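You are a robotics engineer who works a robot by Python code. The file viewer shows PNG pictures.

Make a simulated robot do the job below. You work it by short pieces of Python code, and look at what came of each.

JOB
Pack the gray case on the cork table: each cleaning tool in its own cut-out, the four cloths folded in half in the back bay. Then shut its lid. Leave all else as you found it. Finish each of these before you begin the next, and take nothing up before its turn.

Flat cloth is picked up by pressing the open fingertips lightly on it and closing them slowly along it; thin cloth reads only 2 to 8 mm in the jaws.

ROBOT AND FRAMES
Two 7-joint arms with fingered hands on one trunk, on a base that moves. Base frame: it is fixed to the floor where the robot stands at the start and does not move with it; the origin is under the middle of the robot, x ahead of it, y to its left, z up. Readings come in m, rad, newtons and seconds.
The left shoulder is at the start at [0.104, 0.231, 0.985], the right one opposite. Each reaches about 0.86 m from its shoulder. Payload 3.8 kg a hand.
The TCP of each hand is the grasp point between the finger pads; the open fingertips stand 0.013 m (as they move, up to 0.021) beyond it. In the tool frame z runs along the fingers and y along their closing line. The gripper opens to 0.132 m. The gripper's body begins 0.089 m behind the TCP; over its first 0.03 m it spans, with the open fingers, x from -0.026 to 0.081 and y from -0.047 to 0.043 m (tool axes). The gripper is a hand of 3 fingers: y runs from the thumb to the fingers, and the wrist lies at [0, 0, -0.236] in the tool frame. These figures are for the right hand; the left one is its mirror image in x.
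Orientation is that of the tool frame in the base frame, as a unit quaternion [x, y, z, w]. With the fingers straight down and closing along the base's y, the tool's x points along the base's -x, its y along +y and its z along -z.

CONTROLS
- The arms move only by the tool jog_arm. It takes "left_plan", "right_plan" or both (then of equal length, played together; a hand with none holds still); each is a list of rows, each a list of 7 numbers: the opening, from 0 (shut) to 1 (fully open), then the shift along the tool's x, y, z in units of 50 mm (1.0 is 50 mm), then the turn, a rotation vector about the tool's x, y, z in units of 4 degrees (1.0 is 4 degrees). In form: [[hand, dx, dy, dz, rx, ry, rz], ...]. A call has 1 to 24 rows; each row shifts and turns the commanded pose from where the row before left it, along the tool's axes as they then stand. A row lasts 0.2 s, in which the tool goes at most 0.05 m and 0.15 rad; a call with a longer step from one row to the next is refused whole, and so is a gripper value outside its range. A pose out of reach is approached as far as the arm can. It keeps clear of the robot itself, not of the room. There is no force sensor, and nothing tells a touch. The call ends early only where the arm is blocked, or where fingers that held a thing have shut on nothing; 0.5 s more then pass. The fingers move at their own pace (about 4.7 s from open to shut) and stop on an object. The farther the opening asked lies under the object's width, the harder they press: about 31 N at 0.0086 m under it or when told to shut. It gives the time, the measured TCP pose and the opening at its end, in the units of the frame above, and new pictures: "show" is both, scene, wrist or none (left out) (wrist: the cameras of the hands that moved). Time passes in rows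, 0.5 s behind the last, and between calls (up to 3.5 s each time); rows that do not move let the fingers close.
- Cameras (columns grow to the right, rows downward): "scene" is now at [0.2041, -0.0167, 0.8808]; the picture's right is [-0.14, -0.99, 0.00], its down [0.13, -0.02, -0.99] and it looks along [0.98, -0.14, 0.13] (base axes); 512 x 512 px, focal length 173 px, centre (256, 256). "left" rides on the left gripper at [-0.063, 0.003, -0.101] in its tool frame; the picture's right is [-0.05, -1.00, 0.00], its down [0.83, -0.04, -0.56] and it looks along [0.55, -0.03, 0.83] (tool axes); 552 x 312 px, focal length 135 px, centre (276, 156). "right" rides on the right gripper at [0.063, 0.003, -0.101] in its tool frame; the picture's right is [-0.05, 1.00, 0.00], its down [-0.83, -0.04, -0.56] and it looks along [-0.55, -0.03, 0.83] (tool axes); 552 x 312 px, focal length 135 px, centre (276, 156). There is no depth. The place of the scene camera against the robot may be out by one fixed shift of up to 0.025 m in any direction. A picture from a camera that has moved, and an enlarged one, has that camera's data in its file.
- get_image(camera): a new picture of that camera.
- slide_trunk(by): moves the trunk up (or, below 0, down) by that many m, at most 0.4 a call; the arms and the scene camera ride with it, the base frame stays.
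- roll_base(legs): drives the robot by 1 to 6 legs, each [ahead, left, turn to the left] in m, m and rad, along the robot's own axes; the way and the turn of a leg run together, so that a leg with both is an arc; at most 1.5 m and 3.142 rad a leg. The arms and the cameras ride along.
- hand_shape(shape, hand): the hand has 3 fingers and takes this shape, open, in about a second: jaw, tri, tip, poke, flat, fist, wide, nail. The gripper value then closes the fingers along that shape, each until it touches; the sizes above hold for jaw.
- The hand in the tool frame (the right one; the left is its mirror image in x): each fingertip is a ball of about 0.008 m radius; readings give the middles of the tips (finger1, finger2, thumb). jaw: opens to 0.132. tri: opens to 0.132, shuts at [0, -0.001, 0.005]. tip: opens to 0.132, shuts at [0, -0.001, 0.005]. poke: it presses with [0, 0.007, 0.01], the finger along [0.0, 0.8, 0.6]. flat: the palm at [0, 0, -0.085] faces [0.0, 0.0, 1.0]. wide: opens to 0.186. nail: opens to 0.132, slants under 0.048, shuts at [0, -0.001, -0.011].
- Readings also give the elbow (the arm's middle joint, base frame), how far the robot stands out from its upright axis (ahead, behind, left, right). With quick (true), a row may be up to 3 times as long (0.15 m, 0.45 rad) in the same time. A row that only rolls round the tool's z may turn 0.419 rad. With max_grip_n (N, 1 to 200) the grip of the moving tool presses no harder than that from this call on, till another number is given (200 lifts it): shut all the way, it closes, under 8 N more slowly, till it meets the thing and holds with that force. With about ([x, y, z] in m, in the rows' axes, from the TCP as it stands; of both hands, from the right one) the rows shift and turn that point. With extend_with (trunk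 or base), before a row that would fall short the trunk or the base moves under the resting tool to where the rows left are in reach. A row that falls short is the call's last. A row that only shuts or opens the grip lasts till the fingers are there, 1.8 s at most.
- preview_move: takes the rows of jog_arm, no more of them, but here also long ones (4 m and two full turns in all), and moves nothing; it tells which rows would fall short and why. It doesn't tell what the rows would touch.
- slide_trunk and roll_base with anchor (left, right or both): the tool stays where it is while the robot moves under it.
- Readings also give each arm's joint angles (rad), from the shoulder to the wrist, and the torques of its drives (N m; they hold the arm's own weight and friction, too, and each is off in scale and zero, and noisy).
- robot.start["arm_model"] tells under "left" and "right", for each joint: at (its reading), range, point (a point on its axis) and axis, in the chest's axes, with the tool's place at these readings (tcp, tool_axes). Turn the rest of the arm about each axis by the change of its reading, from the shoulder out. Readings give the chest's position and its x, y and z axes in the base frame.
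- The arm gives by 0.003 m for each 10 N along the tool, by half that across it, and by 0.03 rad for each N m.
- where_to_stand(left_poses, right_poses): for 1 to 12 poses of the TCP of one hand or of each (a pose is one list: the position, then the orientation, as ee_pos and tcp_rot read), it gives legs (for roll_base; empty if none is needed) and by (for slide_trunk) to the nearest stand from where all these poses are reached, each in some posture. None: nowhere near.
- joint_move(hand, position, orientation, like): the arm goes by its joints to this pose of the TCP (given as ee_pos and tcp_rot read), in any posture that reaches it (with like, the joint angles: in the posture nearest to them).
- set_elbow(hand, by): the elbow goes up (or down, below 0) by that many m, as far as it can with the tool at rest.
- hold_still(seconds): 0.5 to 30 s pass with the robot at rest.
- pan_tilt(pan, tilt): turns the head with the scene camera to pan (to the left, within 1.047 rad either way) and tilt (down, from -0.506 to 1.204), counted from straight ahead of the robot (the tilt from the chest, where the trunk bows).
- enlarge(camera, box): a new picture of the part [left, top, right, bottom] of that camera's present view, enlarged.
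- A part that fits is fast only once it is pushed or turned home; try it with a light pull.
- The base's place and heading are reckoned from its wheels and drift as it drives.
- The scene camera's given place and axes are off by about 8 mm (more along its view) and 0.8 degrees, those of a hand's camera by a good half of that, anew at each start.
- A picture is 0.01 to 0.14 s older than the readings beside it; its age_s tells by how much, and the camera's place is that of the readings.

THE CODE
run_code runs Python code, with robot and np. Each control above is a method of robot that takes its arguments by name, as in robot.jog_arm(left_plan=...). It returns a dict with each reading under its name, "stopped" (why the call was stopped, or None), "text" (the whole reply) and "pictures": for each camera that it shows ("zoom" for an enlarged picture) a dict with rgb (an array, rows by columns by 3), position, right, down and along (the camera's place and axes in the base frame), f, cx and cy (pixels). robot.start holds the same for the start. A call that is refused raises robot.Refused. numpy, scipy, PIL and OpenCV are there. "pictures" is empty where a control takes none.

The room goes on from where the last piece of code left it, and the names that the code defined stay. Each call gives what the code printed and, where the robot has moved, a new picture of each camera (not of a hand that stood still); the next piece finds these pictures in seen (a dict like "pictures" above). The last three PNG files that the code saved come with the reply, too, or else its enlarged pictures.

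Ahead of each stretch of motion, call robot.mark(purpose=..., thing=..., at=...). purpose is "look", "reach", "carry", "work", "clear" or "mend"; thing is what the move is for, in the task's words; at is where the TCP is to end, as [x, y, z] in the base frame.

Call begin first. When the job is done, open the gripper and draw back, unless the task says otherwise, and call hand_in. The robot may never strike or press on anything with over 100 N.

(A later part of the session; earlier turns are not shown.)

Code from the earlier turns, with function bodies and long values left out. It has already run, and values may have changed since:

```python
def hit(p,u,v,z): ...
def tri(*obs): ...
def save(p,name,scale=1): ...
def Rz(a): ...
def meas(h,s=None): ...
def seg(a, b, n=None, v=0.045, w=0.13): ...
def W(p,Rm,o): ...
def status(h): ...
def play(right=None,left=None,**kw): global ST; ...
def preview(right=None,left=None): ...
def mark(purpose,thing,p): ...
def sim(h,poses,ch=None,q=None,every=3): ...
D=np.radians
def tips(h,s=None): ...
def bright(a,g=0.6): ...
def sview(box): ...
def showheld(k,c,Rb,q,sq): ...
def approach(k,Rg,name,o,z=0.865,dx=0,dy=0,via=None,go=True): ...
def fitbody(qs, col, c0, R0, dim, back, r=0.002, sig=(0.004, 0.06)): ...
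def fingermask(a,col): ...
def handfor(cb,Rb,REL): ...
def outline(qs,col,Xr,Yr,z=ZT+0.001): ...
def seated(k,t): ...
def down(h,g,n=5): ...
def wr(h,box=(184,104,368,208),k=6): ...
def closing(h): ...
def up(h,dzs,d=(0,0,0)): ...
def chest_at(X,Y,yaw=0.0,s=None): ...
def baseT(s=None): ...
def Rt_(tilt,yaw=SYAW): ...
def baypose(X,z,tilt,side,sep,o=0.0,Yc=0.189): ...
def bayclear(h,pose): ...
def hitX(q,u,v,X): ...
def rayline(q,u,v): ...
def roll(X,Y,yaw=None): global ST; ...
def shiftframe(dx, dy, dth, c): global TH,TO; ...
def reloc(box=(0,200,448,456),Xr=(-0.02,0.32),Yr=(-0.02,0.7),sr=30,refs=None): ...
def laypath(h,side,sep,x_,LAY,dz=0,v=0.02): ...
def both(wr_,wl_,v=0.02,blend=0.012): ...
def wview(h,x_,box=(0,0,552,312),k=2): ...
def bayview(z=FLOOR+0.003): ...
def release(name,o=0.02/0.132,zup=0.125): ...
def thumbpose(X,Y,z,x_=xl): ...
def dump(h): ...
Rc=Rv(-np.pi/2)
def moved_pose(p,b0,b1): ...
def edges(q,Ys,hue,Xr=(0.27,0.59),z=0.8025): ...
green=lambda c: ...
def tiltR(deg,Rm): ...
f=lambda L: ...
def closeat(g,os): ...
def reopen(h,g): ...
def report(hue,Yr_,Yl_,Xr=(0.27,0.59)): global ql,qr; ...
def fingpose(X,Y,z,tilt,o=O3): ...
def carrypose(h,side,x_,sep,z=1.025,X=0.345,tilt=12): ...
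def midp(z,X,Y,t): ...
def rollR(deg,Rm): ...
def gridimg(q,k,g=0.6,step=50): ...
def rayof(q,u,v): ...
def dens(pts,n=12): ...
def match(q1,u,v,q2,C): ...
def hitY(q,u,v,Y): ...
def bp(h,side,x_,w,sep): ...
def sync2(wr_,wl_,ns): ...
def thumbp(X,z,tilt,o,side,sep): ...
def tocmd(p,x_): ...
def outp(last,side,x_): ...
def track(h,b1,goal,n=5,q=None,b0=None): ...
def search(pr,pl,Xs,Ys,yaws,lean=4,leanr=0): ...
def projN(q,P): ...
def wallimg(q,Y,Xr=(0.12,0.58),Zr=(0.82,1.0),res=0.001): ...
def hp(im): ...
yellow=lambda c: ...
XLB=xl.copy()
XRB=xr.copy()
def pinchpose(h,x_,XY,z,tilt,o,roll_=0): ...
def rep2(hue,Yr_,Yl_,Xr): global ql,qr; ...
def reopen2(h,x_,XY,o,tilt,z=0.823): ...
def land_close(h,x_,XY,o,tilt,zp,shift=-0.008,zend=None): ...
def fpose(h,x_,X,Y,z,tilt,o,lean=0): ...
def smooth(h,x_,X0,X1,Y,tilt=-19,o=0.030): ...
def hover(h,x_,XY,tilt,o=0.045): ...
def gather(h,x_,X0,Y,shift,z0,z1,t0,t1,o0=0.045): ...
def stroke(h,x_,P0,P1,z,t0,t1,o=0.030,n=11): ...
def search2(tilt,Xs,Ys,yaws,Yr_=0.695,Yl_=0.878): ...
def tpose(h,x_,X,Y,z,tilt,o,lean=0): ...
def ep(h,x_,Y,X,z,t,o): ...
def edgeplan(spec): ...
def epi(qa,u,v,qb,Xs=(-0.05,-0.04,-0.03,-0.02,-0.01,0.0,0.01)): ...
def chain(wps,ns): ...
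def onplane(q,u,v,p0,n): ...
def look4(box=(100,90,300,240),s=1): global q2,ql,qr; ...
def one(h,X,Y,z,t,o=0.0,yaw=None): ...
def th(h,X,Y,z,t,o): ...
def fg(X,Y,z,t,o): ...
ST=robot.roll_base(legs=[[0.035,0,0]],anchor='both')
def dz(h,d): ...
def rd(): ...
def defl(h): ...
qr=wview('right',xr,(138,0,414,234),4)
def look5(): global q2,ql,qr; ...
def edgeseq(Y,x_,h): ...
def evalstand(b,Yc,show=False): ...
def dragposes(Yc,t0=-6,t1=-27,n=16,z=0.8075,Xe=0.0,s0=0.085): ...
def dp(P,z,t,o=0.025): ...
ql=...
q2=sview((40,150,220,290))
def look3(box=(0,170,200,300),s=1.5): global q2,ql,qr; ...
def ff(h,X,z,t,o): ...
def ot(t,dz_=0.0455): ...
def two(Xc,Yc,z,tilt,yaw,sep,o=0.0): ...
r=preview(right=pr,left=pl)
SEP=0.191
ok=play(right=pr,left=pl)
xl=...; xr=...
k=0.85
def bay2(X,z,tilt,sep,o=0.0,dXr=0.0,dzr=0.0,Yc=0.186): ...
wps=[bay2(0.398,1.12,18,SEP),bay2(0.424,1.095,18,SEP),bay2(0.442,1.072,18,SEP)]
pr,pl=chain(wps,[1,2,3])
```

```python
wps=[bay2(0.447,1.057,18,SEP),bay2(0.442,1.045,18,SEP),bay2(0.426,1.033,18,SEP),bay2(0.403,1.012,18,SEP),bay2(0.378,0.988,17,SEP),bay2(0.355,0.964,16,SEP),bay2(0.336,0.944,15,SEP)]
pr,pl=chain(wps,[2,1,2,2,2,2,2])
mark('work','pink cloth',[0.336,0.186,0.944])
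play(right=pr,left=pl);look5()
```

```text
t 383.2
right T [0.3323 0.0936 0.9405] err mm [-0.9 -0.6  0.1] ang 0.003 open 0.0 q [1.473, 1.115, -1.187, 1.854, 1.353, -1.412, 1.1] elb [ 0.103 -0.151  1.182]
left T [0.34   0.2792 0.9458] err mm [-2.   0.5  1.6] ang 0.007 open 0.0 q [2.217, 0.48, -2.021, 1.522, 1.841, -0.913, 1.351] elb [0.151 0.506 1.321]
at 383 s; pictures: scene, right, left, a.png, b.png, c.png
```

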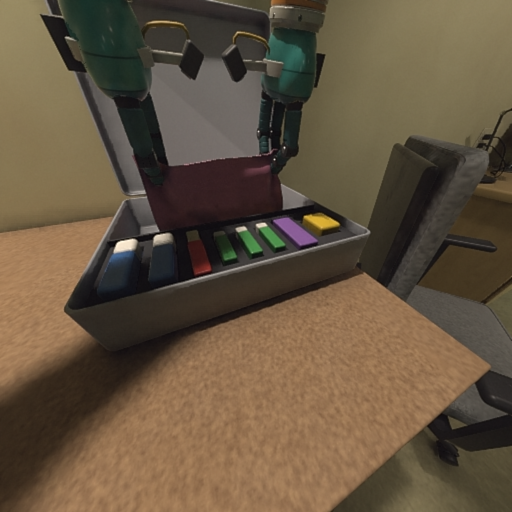

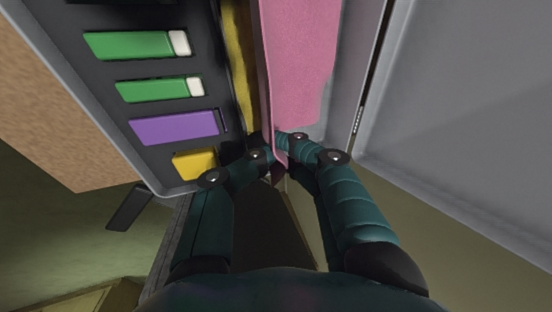

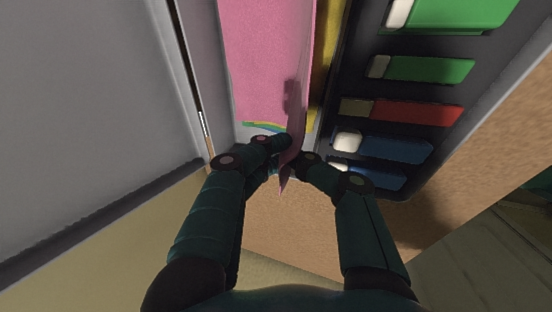

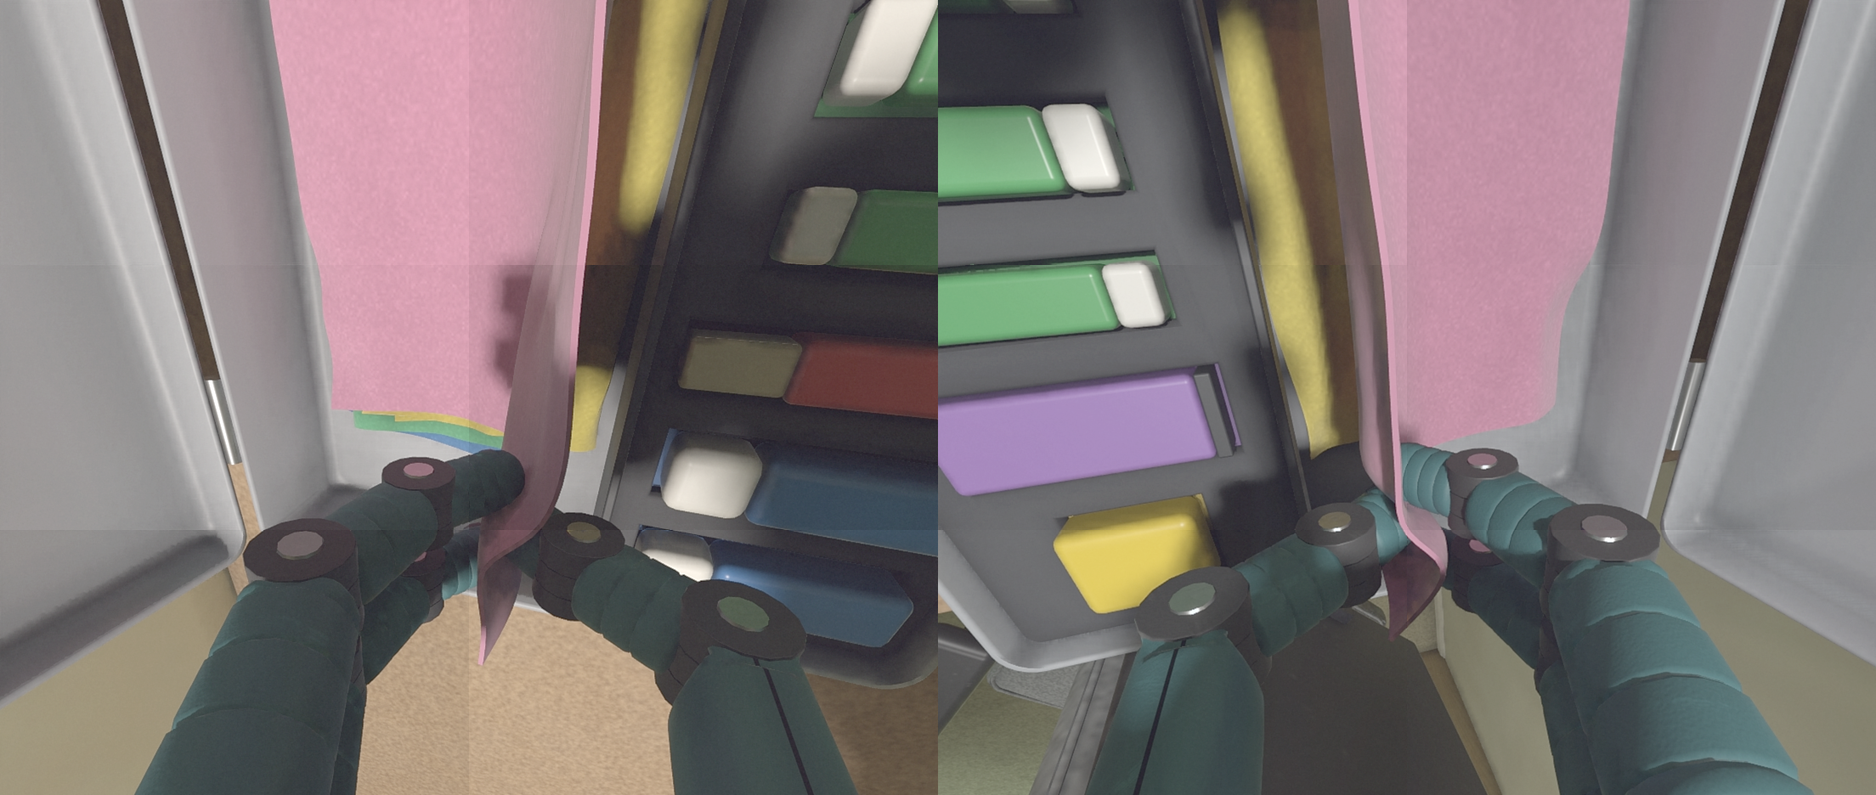

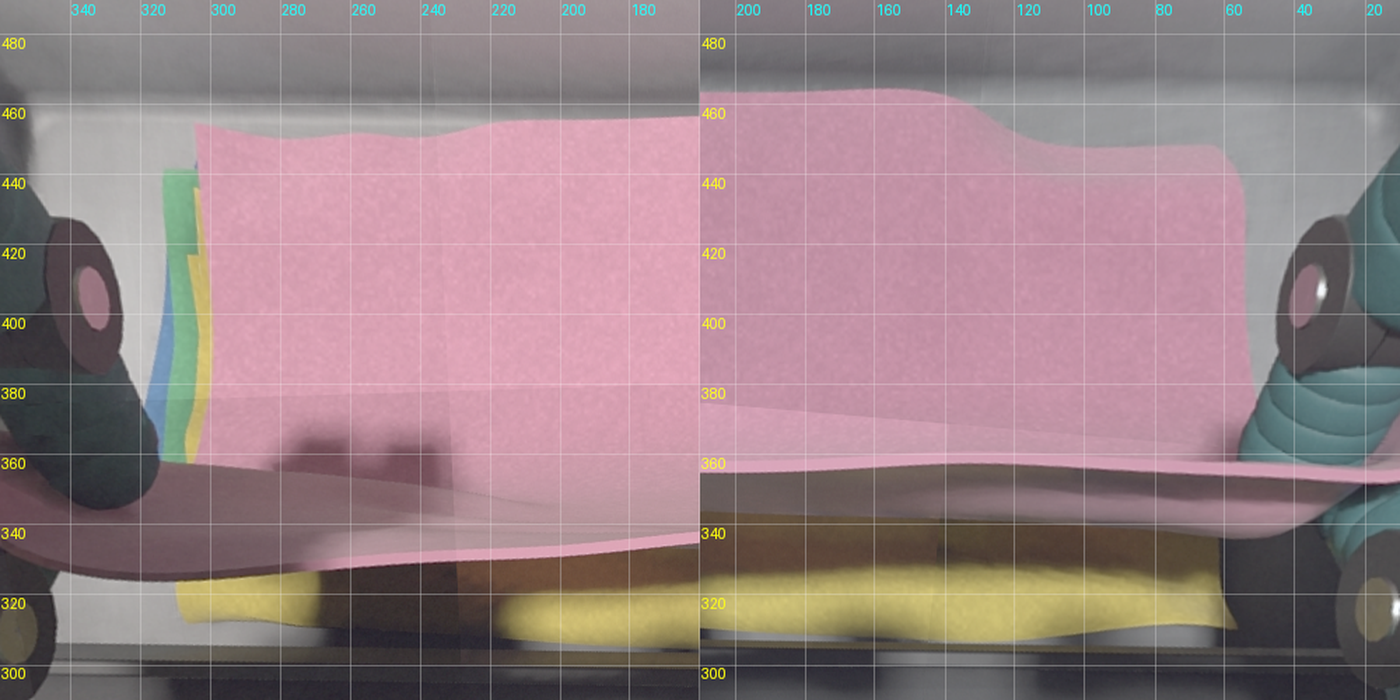

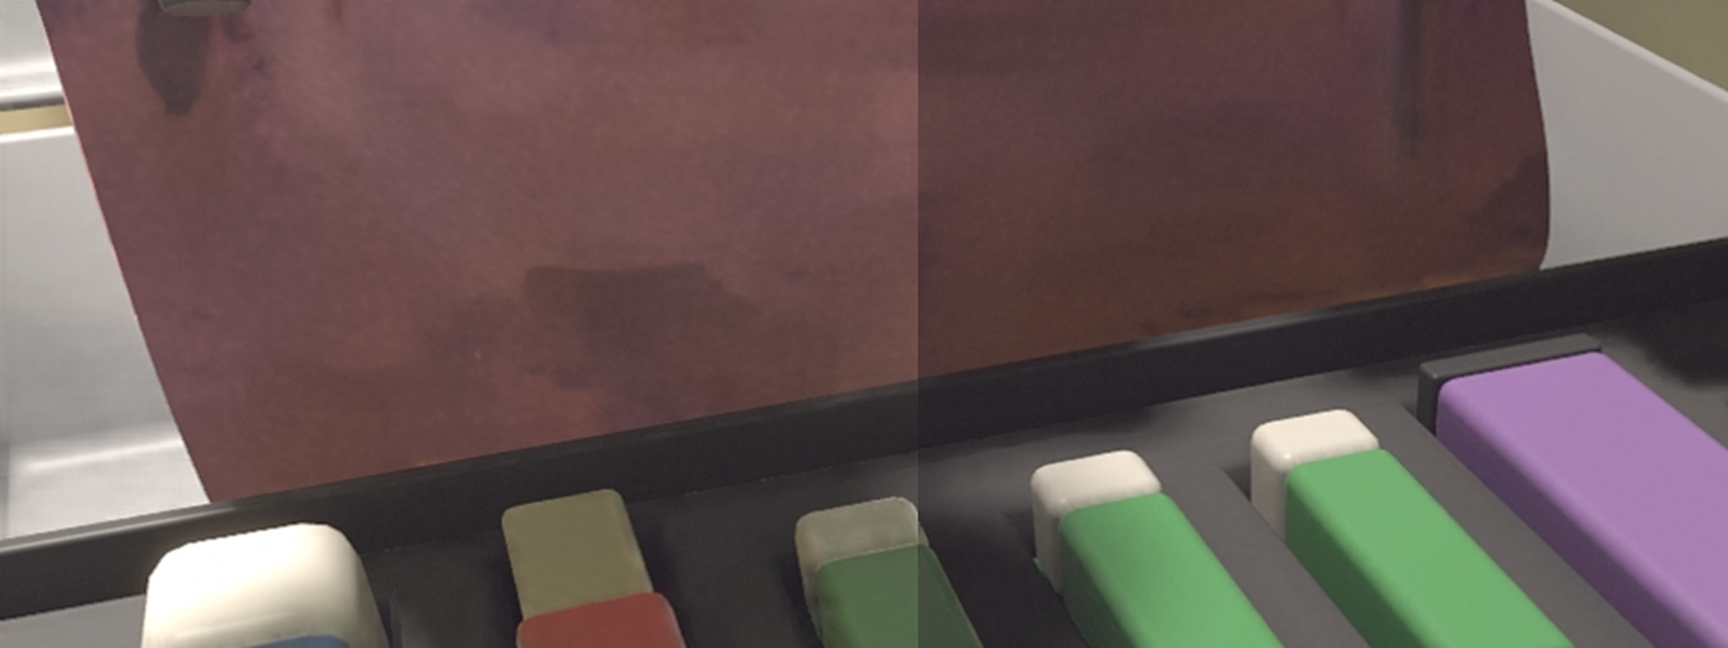

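```python
wps=[bay2(0.328,0.935,14,SEP),bay2(0.336,0.930,11,SEP),bay2(0.357,0.922,7,0.193),bay2(0.381,0.903,5,0.194),bay2(0.401,0.876,6,0.194),bay2(0.411,0.851,10,0.194)]
pr,pl=chain(wps,[1,1,2,2,2,3])
print(bayclear('left',baypose(0.411,0.851,10,1,0.194)))
r=preview(right=pr,left=pl)
if 'every row is in reach' in r['text']:
    mark('work','pink cloth',[0.411,0.186,0.851])
    play(right=pr,left=pl);look5()
```

```text
{'foam': 0.042, 'back': 0.012, 'left': 0.057, 'right': 0.207, 'floor': 0.028, 'lid': 0.02}
every row is in reach
left fingertips at the last pose, as now bent (base frame): [[0.992, -0.154, 0.849], [0.992, -0.129, 0.85], [0.984, -0.142, 0.85]]
right fingertips at the last pose, as now bent (base frame): [[1.004, -0.319, 0.843], [1.006, -0.343, 0.844], [1.0, -0.332, 0.845]]
t 385.9
right T [0.4061 0.092  0.8471] err mm [-2.2 -0.8 -0.3] ang 0.007 open 0.0 q [1.422, 0.859, -1.262, 1.34, 1.349, -1.302, 0.82] elb [ 0.139 -0.091  1.131]
left T [0.4153 0.2796 0.8537] err mm [-1.7 -0.6  2.5] ang 0.010 open 0.0 q [1.904, 0.283, -1.97, 0.932, 1.948, -0.991, 0.941] elb [0.174 0.473 1.204]
at 386 s; pictures: scene, right, left, a.png, b.png, c.png
```

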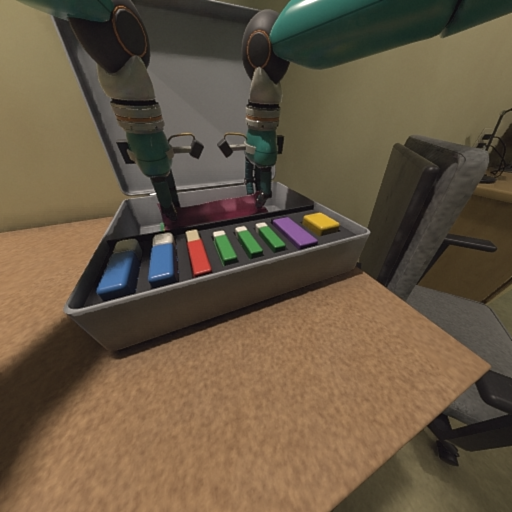

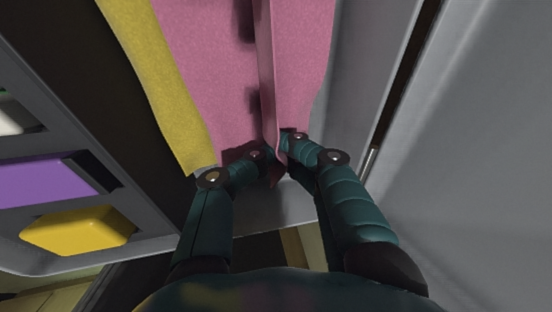

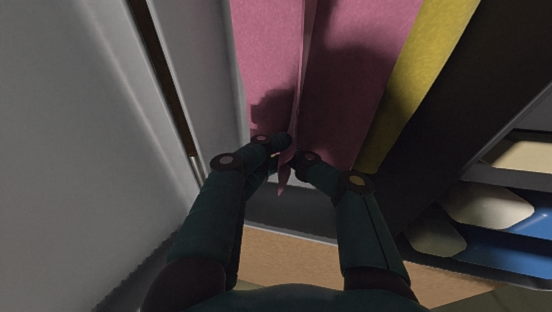

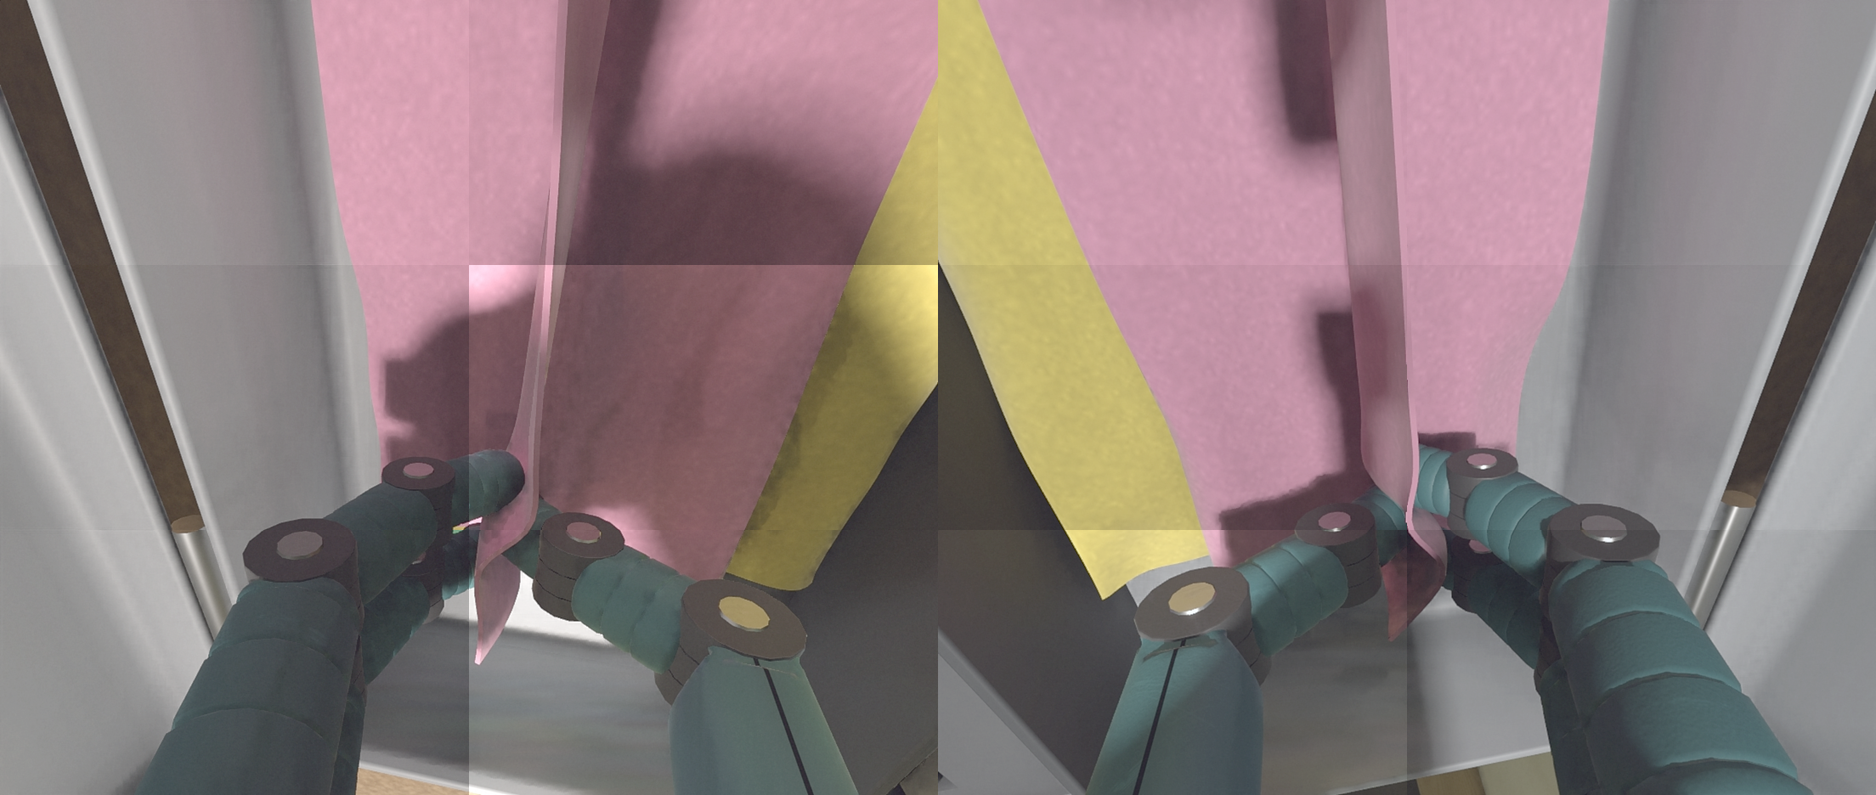

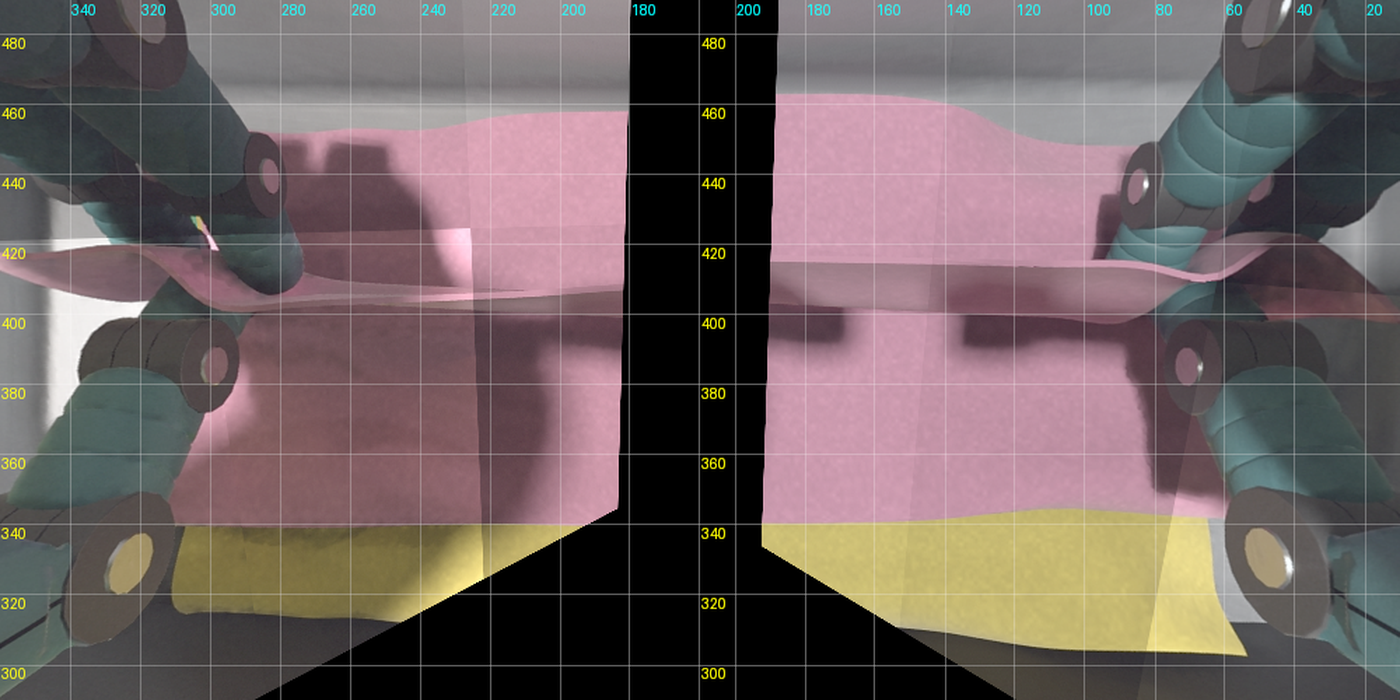

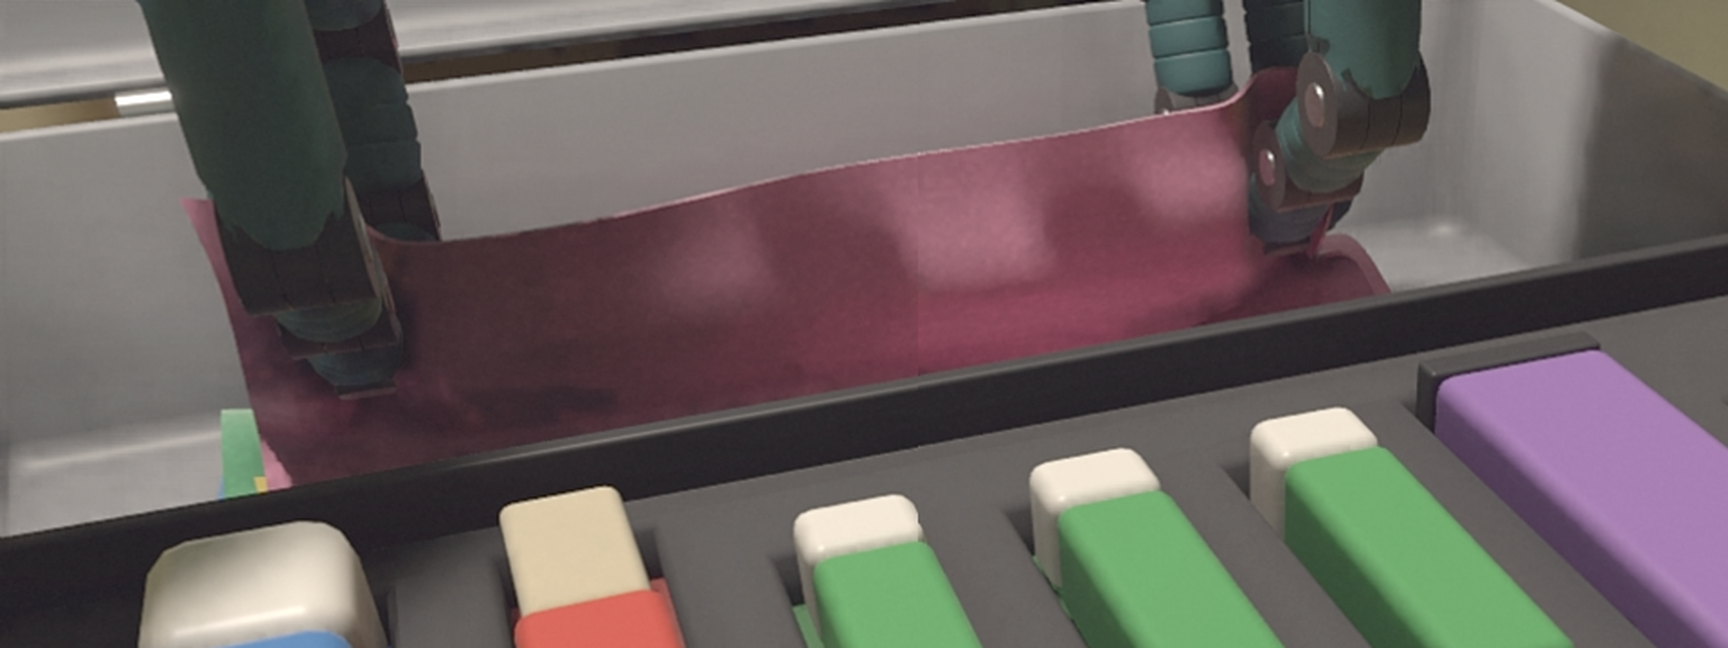

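```python
print(tips('right')+xr[:3],tips('left')+xl[:3])
Rr=[th('right',X+0.002,0.089,z,t,o) for X,z,t,o in ((0.398,0.849,11,0.02),(0.398,0.849,13,0.02),(0.398,0.849,15,0.02),(0.399,0.849,17,0.02),(0.400,0.850,18,0.02),(0.402,0.854,19,0.02),(0.404,0.864,19,0.02),(0.404,0.88,18,0.02),(0.402,0.90,16,0.02))]
Rl=[th('left',X+0.002,0.283,z-0.002,t,o) for X,z,t,o in ((0.402,0.849,11,0.02),(0.402,0.849,14,0.02),(0.402,0.849,17,0.02),(0.402,0.849,19,0.02),(0.403,0.850,21,0.02),(0.404,0.854,22,0.02),(0.405,0.864,22,0.02),(0.405,0.88,20,0.02),(0.403,0.90,17,0.02))]
cr_=[min(bayclear('right',p).values()) for p in Rr];cl_=[min(bayclear('left',p).values()) for p in Rl];print(cr_,cl_)
Lr=[tocmd(p,xr) for p in Rr];Ll=[tocmd(p,xl) for p in Rl]
Lr+=seg(Lr[-1],one('right',0.395,0.088,0.95,12,0.02),n=2);Ll+=seg(Ll[-1],one('left',0.395,0.283,0.95,12,0.02),n=2)
r=preview(right=Lr,left=Ll)
if 'every row is in reach' in r['text'] and min(cr_+cl_)>0.003:
    mark('clear','pink cloth',[0.395,0.186,0.95])
    play(right=Lr,left=Ll);look5()
```

```text
[[0.4081 0.0999 0.8461]
 [0.4078 0.076  0.8476]
 [0.4028 0.0884 0.8479]] [[0.4125 0.2705 0.8476]
 [0.4149 0.2942 0.8472]
 [0.4053 0.2822 0.848 ]]
[0.005, 0.006, 0.007, 0.007, 0.007, 0.006, 0.011, 0.018, 0.028] [0.004, 0.006, 0.007, 0.008, 0.009, 0.009, 0.014, 0.02, 0.028]
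every row is in reach
left fingertips at the last pose, as now bent (base frame): [[0.973, -0.156, 0.951], [0.972, -0.132, 0.951], [0.964, -0.145, 0.951]]
right fingertips at the last pose, as now bent (base frame): [[0.989, -0.322, 0.945], [0.991, -0.346, 0.946], [0.985, -0.334, 0.946]]
t 388.6
right T [0.3915 0.0903 0.9482] err mm [-1.4 -1.4 -0.2] ang 0.005 open 0.0205 q [1.539, 0.988, -1.203, 1.522, 1.426, -1.436, 0.89] elb [ 0.128 -0.115  1.183]
left T [0.3963 0.2801 0.955 ] err mm [-1.1 -0.1  2.1] ang 0.007 open 0.0208 q [2.117, 0.421, -1.958, 1.178, 1.981, -1.049, 1.044] elb [0.163 0.495 1.287]
at 389 s; pictures: scene, right, left, a.png, b.png, c.png
```

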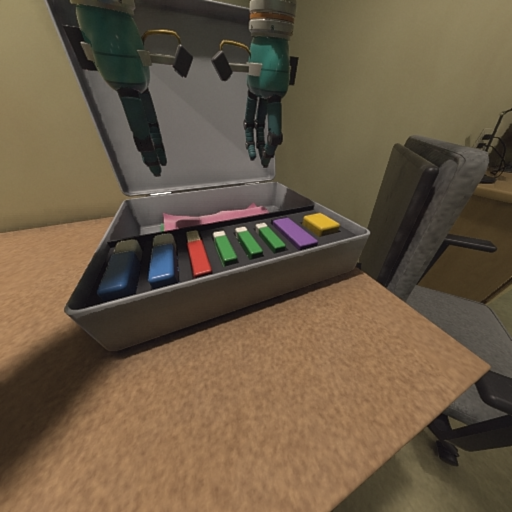

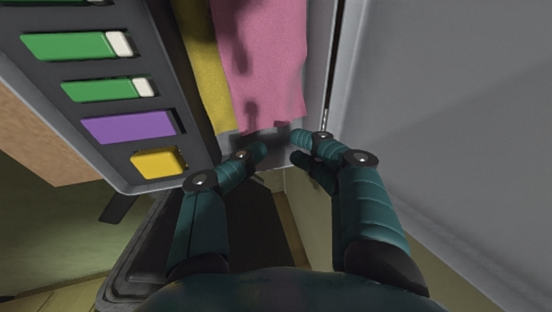

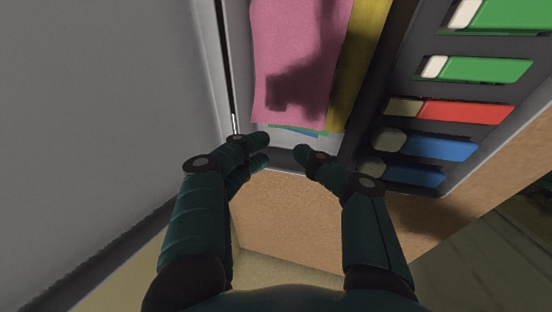

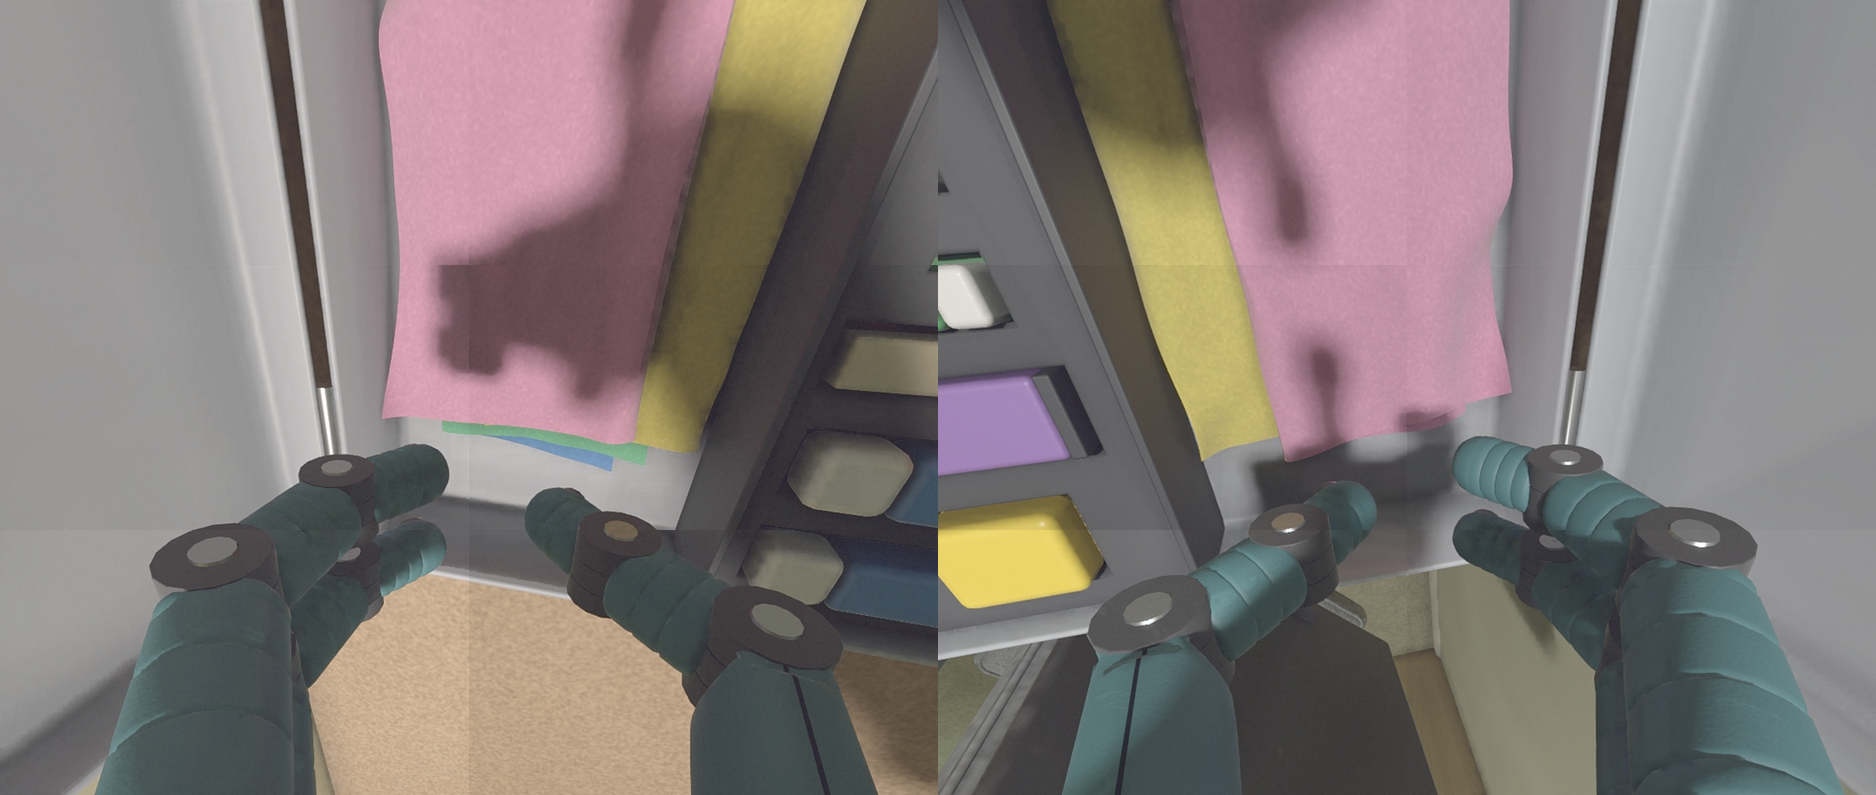

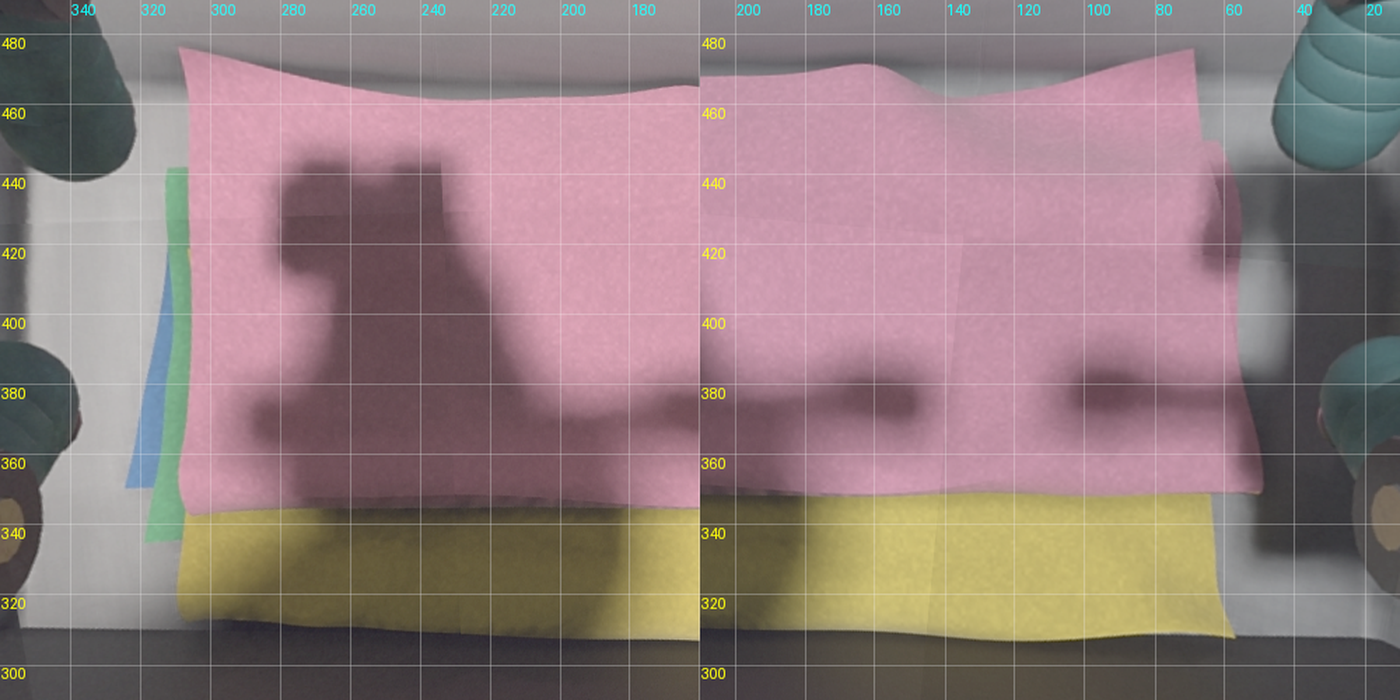

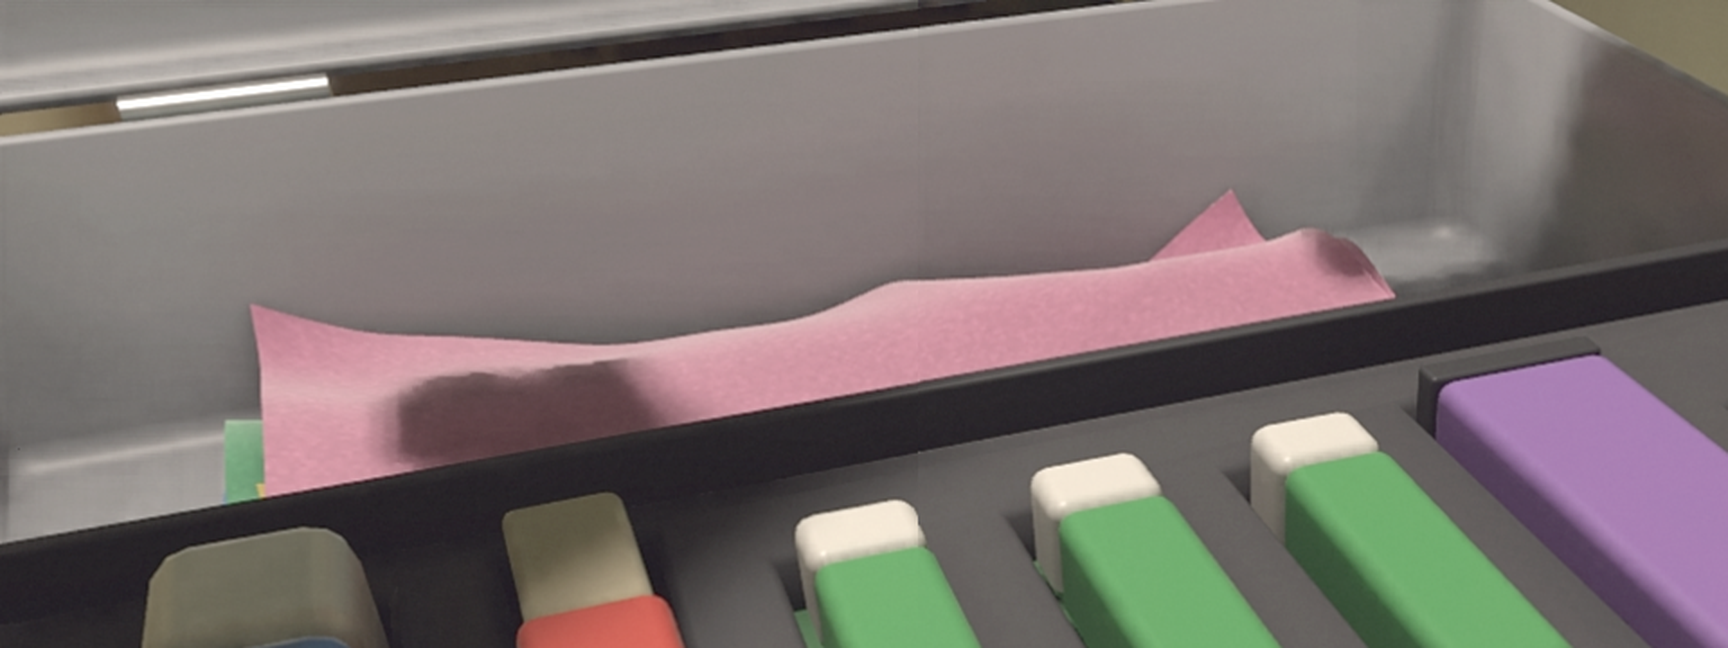

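```python
k=0.85
print('top L',tri((q2,250/1.8,304/1.8),(ql,383/k,418/k)),'top R',tri((q2,1231/1.8,189/1.8),(qr,(1511-938)/k,392/k)))
b=wview('right',xr,(260,95,320,140),6);a=wview('left',xl,(240,100,300,145),6)
save(bright(np.hstack([a['rgb'],b['rgb']]),0.6),'a.png',2.6)
for z in (0.81,0.82,0.83): print(z,hit(qr,(1466-938)/k,409/k,z).round(3))
q3=sview((235,195,285,225));save(bright(q3['rgb'],0.7),'c.png',5)
```

```text
top L (array([0.471 , 0.3042, 0.8357]), [0.0005085161981984996, 0.0005085161981985366]) top R (array([0.4728, 0.0716, 0.8261]), [3.660077793912188e-05, 3.660077793902885e-05])
0.81 [0.453 0.06  0.81 ]
0.82 [0.45  0.064 0.82 ]
0.83 [0.447 0.068 0.83 ]
at 389 s; pictures: a.png, c.png
```

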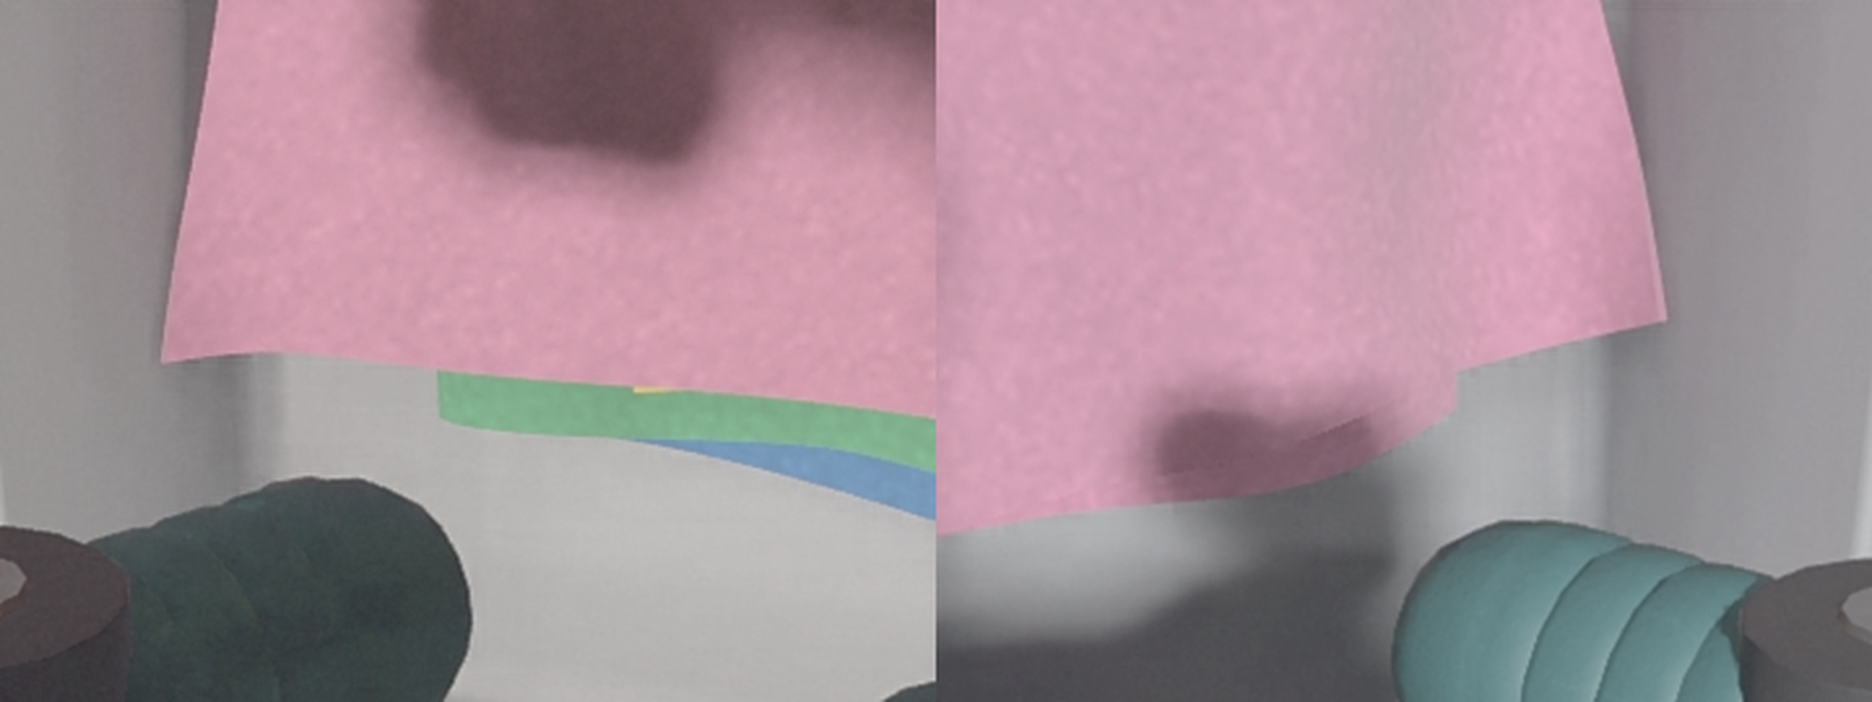

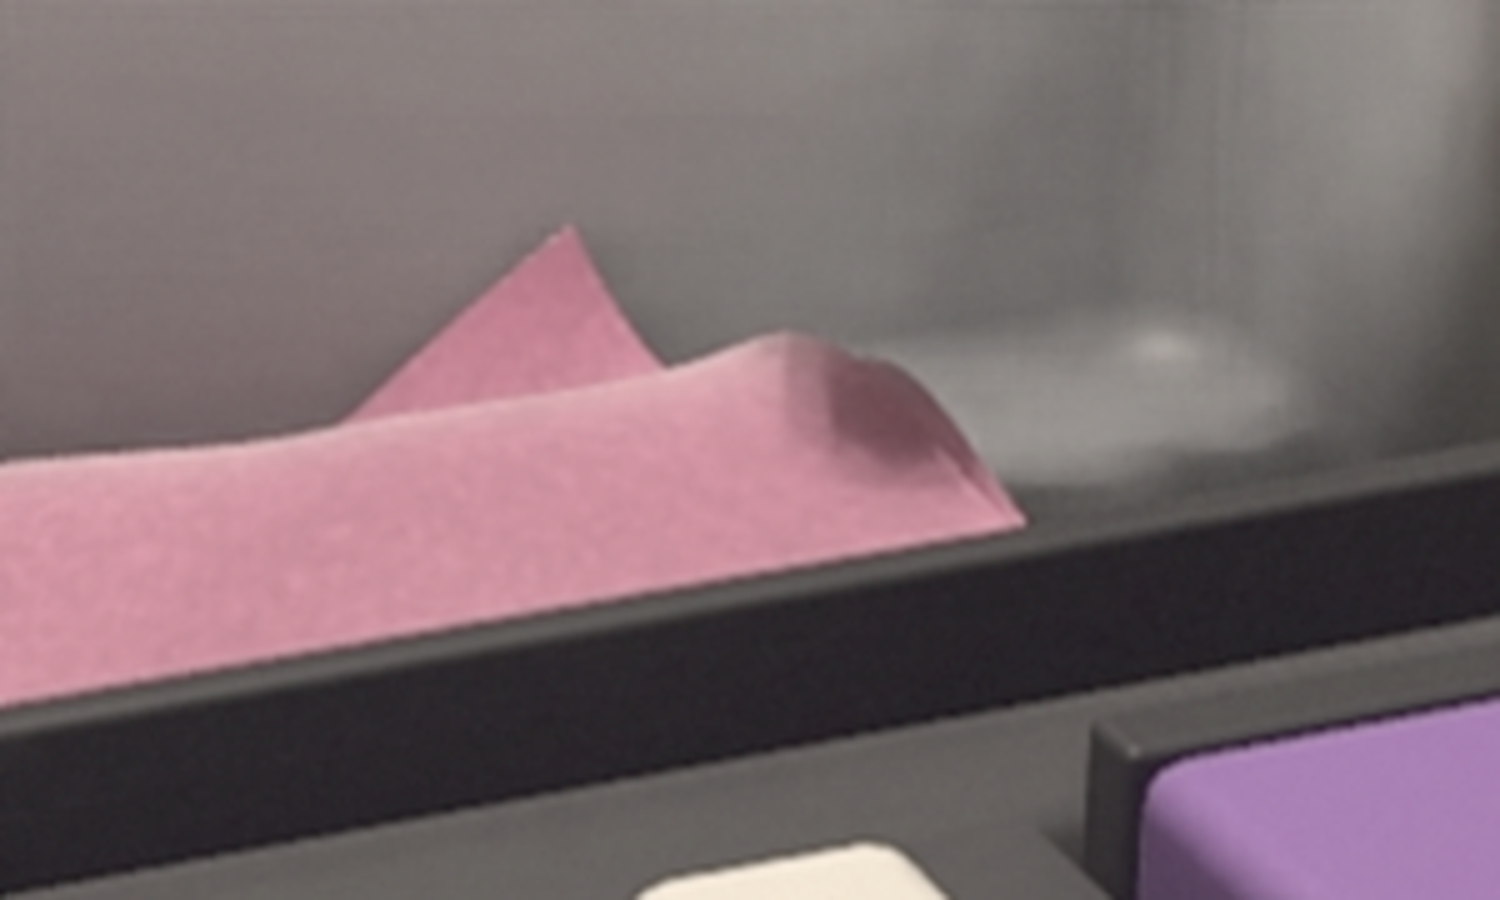

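```python
YLs,YRs=0.268,0.090
def strokeplan(h,x_,Y,z0,dy):
    S=[(0.405,0,0.92,6),(0.402,0,0.885,0),(0.401,0,0.855,-4),(0.401,0,0.835,-5),(0.401,0,z0+0.003,-5),(0.401,0,z0,-5),(0.399,0.1,z0,-5.5),(0.395,0.35,z0,-6.5),(0.390,0.65,z0,-8),(0.386,0.9,z0,-9),(0.384,1,z0,-9.5),(0.384,1,z0+0.006,-9.5),(0.384,1,0.845,-8),(0.383,1,0.875,-4),(0.382,1,0.91,2),(0.38,1,0.945,8)]
    P=[fg(X,Y+s*dy,z,t,0.014) for X,s,z,t in S];print([min(v for k_,v in bayclear(h,p).items() if k_!='floor') for p in P])
    return [tocmd(p,x_) for p in P]
Lr=strokeplan('right',xr,YRs,0.8226,-0.004);Ll=strokeplan('left',xl,YLs,0.8208,0.0)
r=preview(right=Lr,left=Ll)
if 'every row is in reach' in r['text']:
    mark('work','pink cloth',[0.372,0.18,0.83])
    play(right=Lr,left=Ll);look5()
```

```text
[0.053, 0.04, 0.021, 0.017, 0.017, 0.017, 0.018, 0.021, 0.018, 0.014, 0.013, 0.013, 0.018, 0.026, 0.046, 0.071]
[0.053, 0.042, 0.023, 0.02, 0.02, 0.02, 0.021, 0.018, 0.015, 0.011, 0.01, 0.01, 0.016, 0.024, 0.044, 0.07]
every row is in reach
left fingertips at the last pose, as now bent (base frame): [[0.963, -0.172, 0.949], [0.96, -0.149, 0.95], [0.925, -0.164, 0.945]]
right fingertips at the last pose, as now bent (base frame): [[0.977, -0.325, 0.942], [0.98, -0.349, 0.942], [0.942, -0.341, 0.938]]
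t 392.8
right T [0.3599 0.0893 0.9444] err mm [-2.4 -0.7  0.1] ang 0.007 open 0.0128 q [1.522, 1.019, -1.199, 1.592, 1.482, -1.482, 0.918] elb [ 0.122 -0.124  1.183]
left T [0.3642 0.2664 0.9523] err mm [-2.7  0.9  2.5] ang 0.005 open 0.0138 q [2.126, 0.41, -1.937, 1.225, 2.021, -1.082, 1.082] elb [0.161 0.491 1.29 ]
at 393 s; pictures: scene, right, left, a.png, b.png, c.png
```

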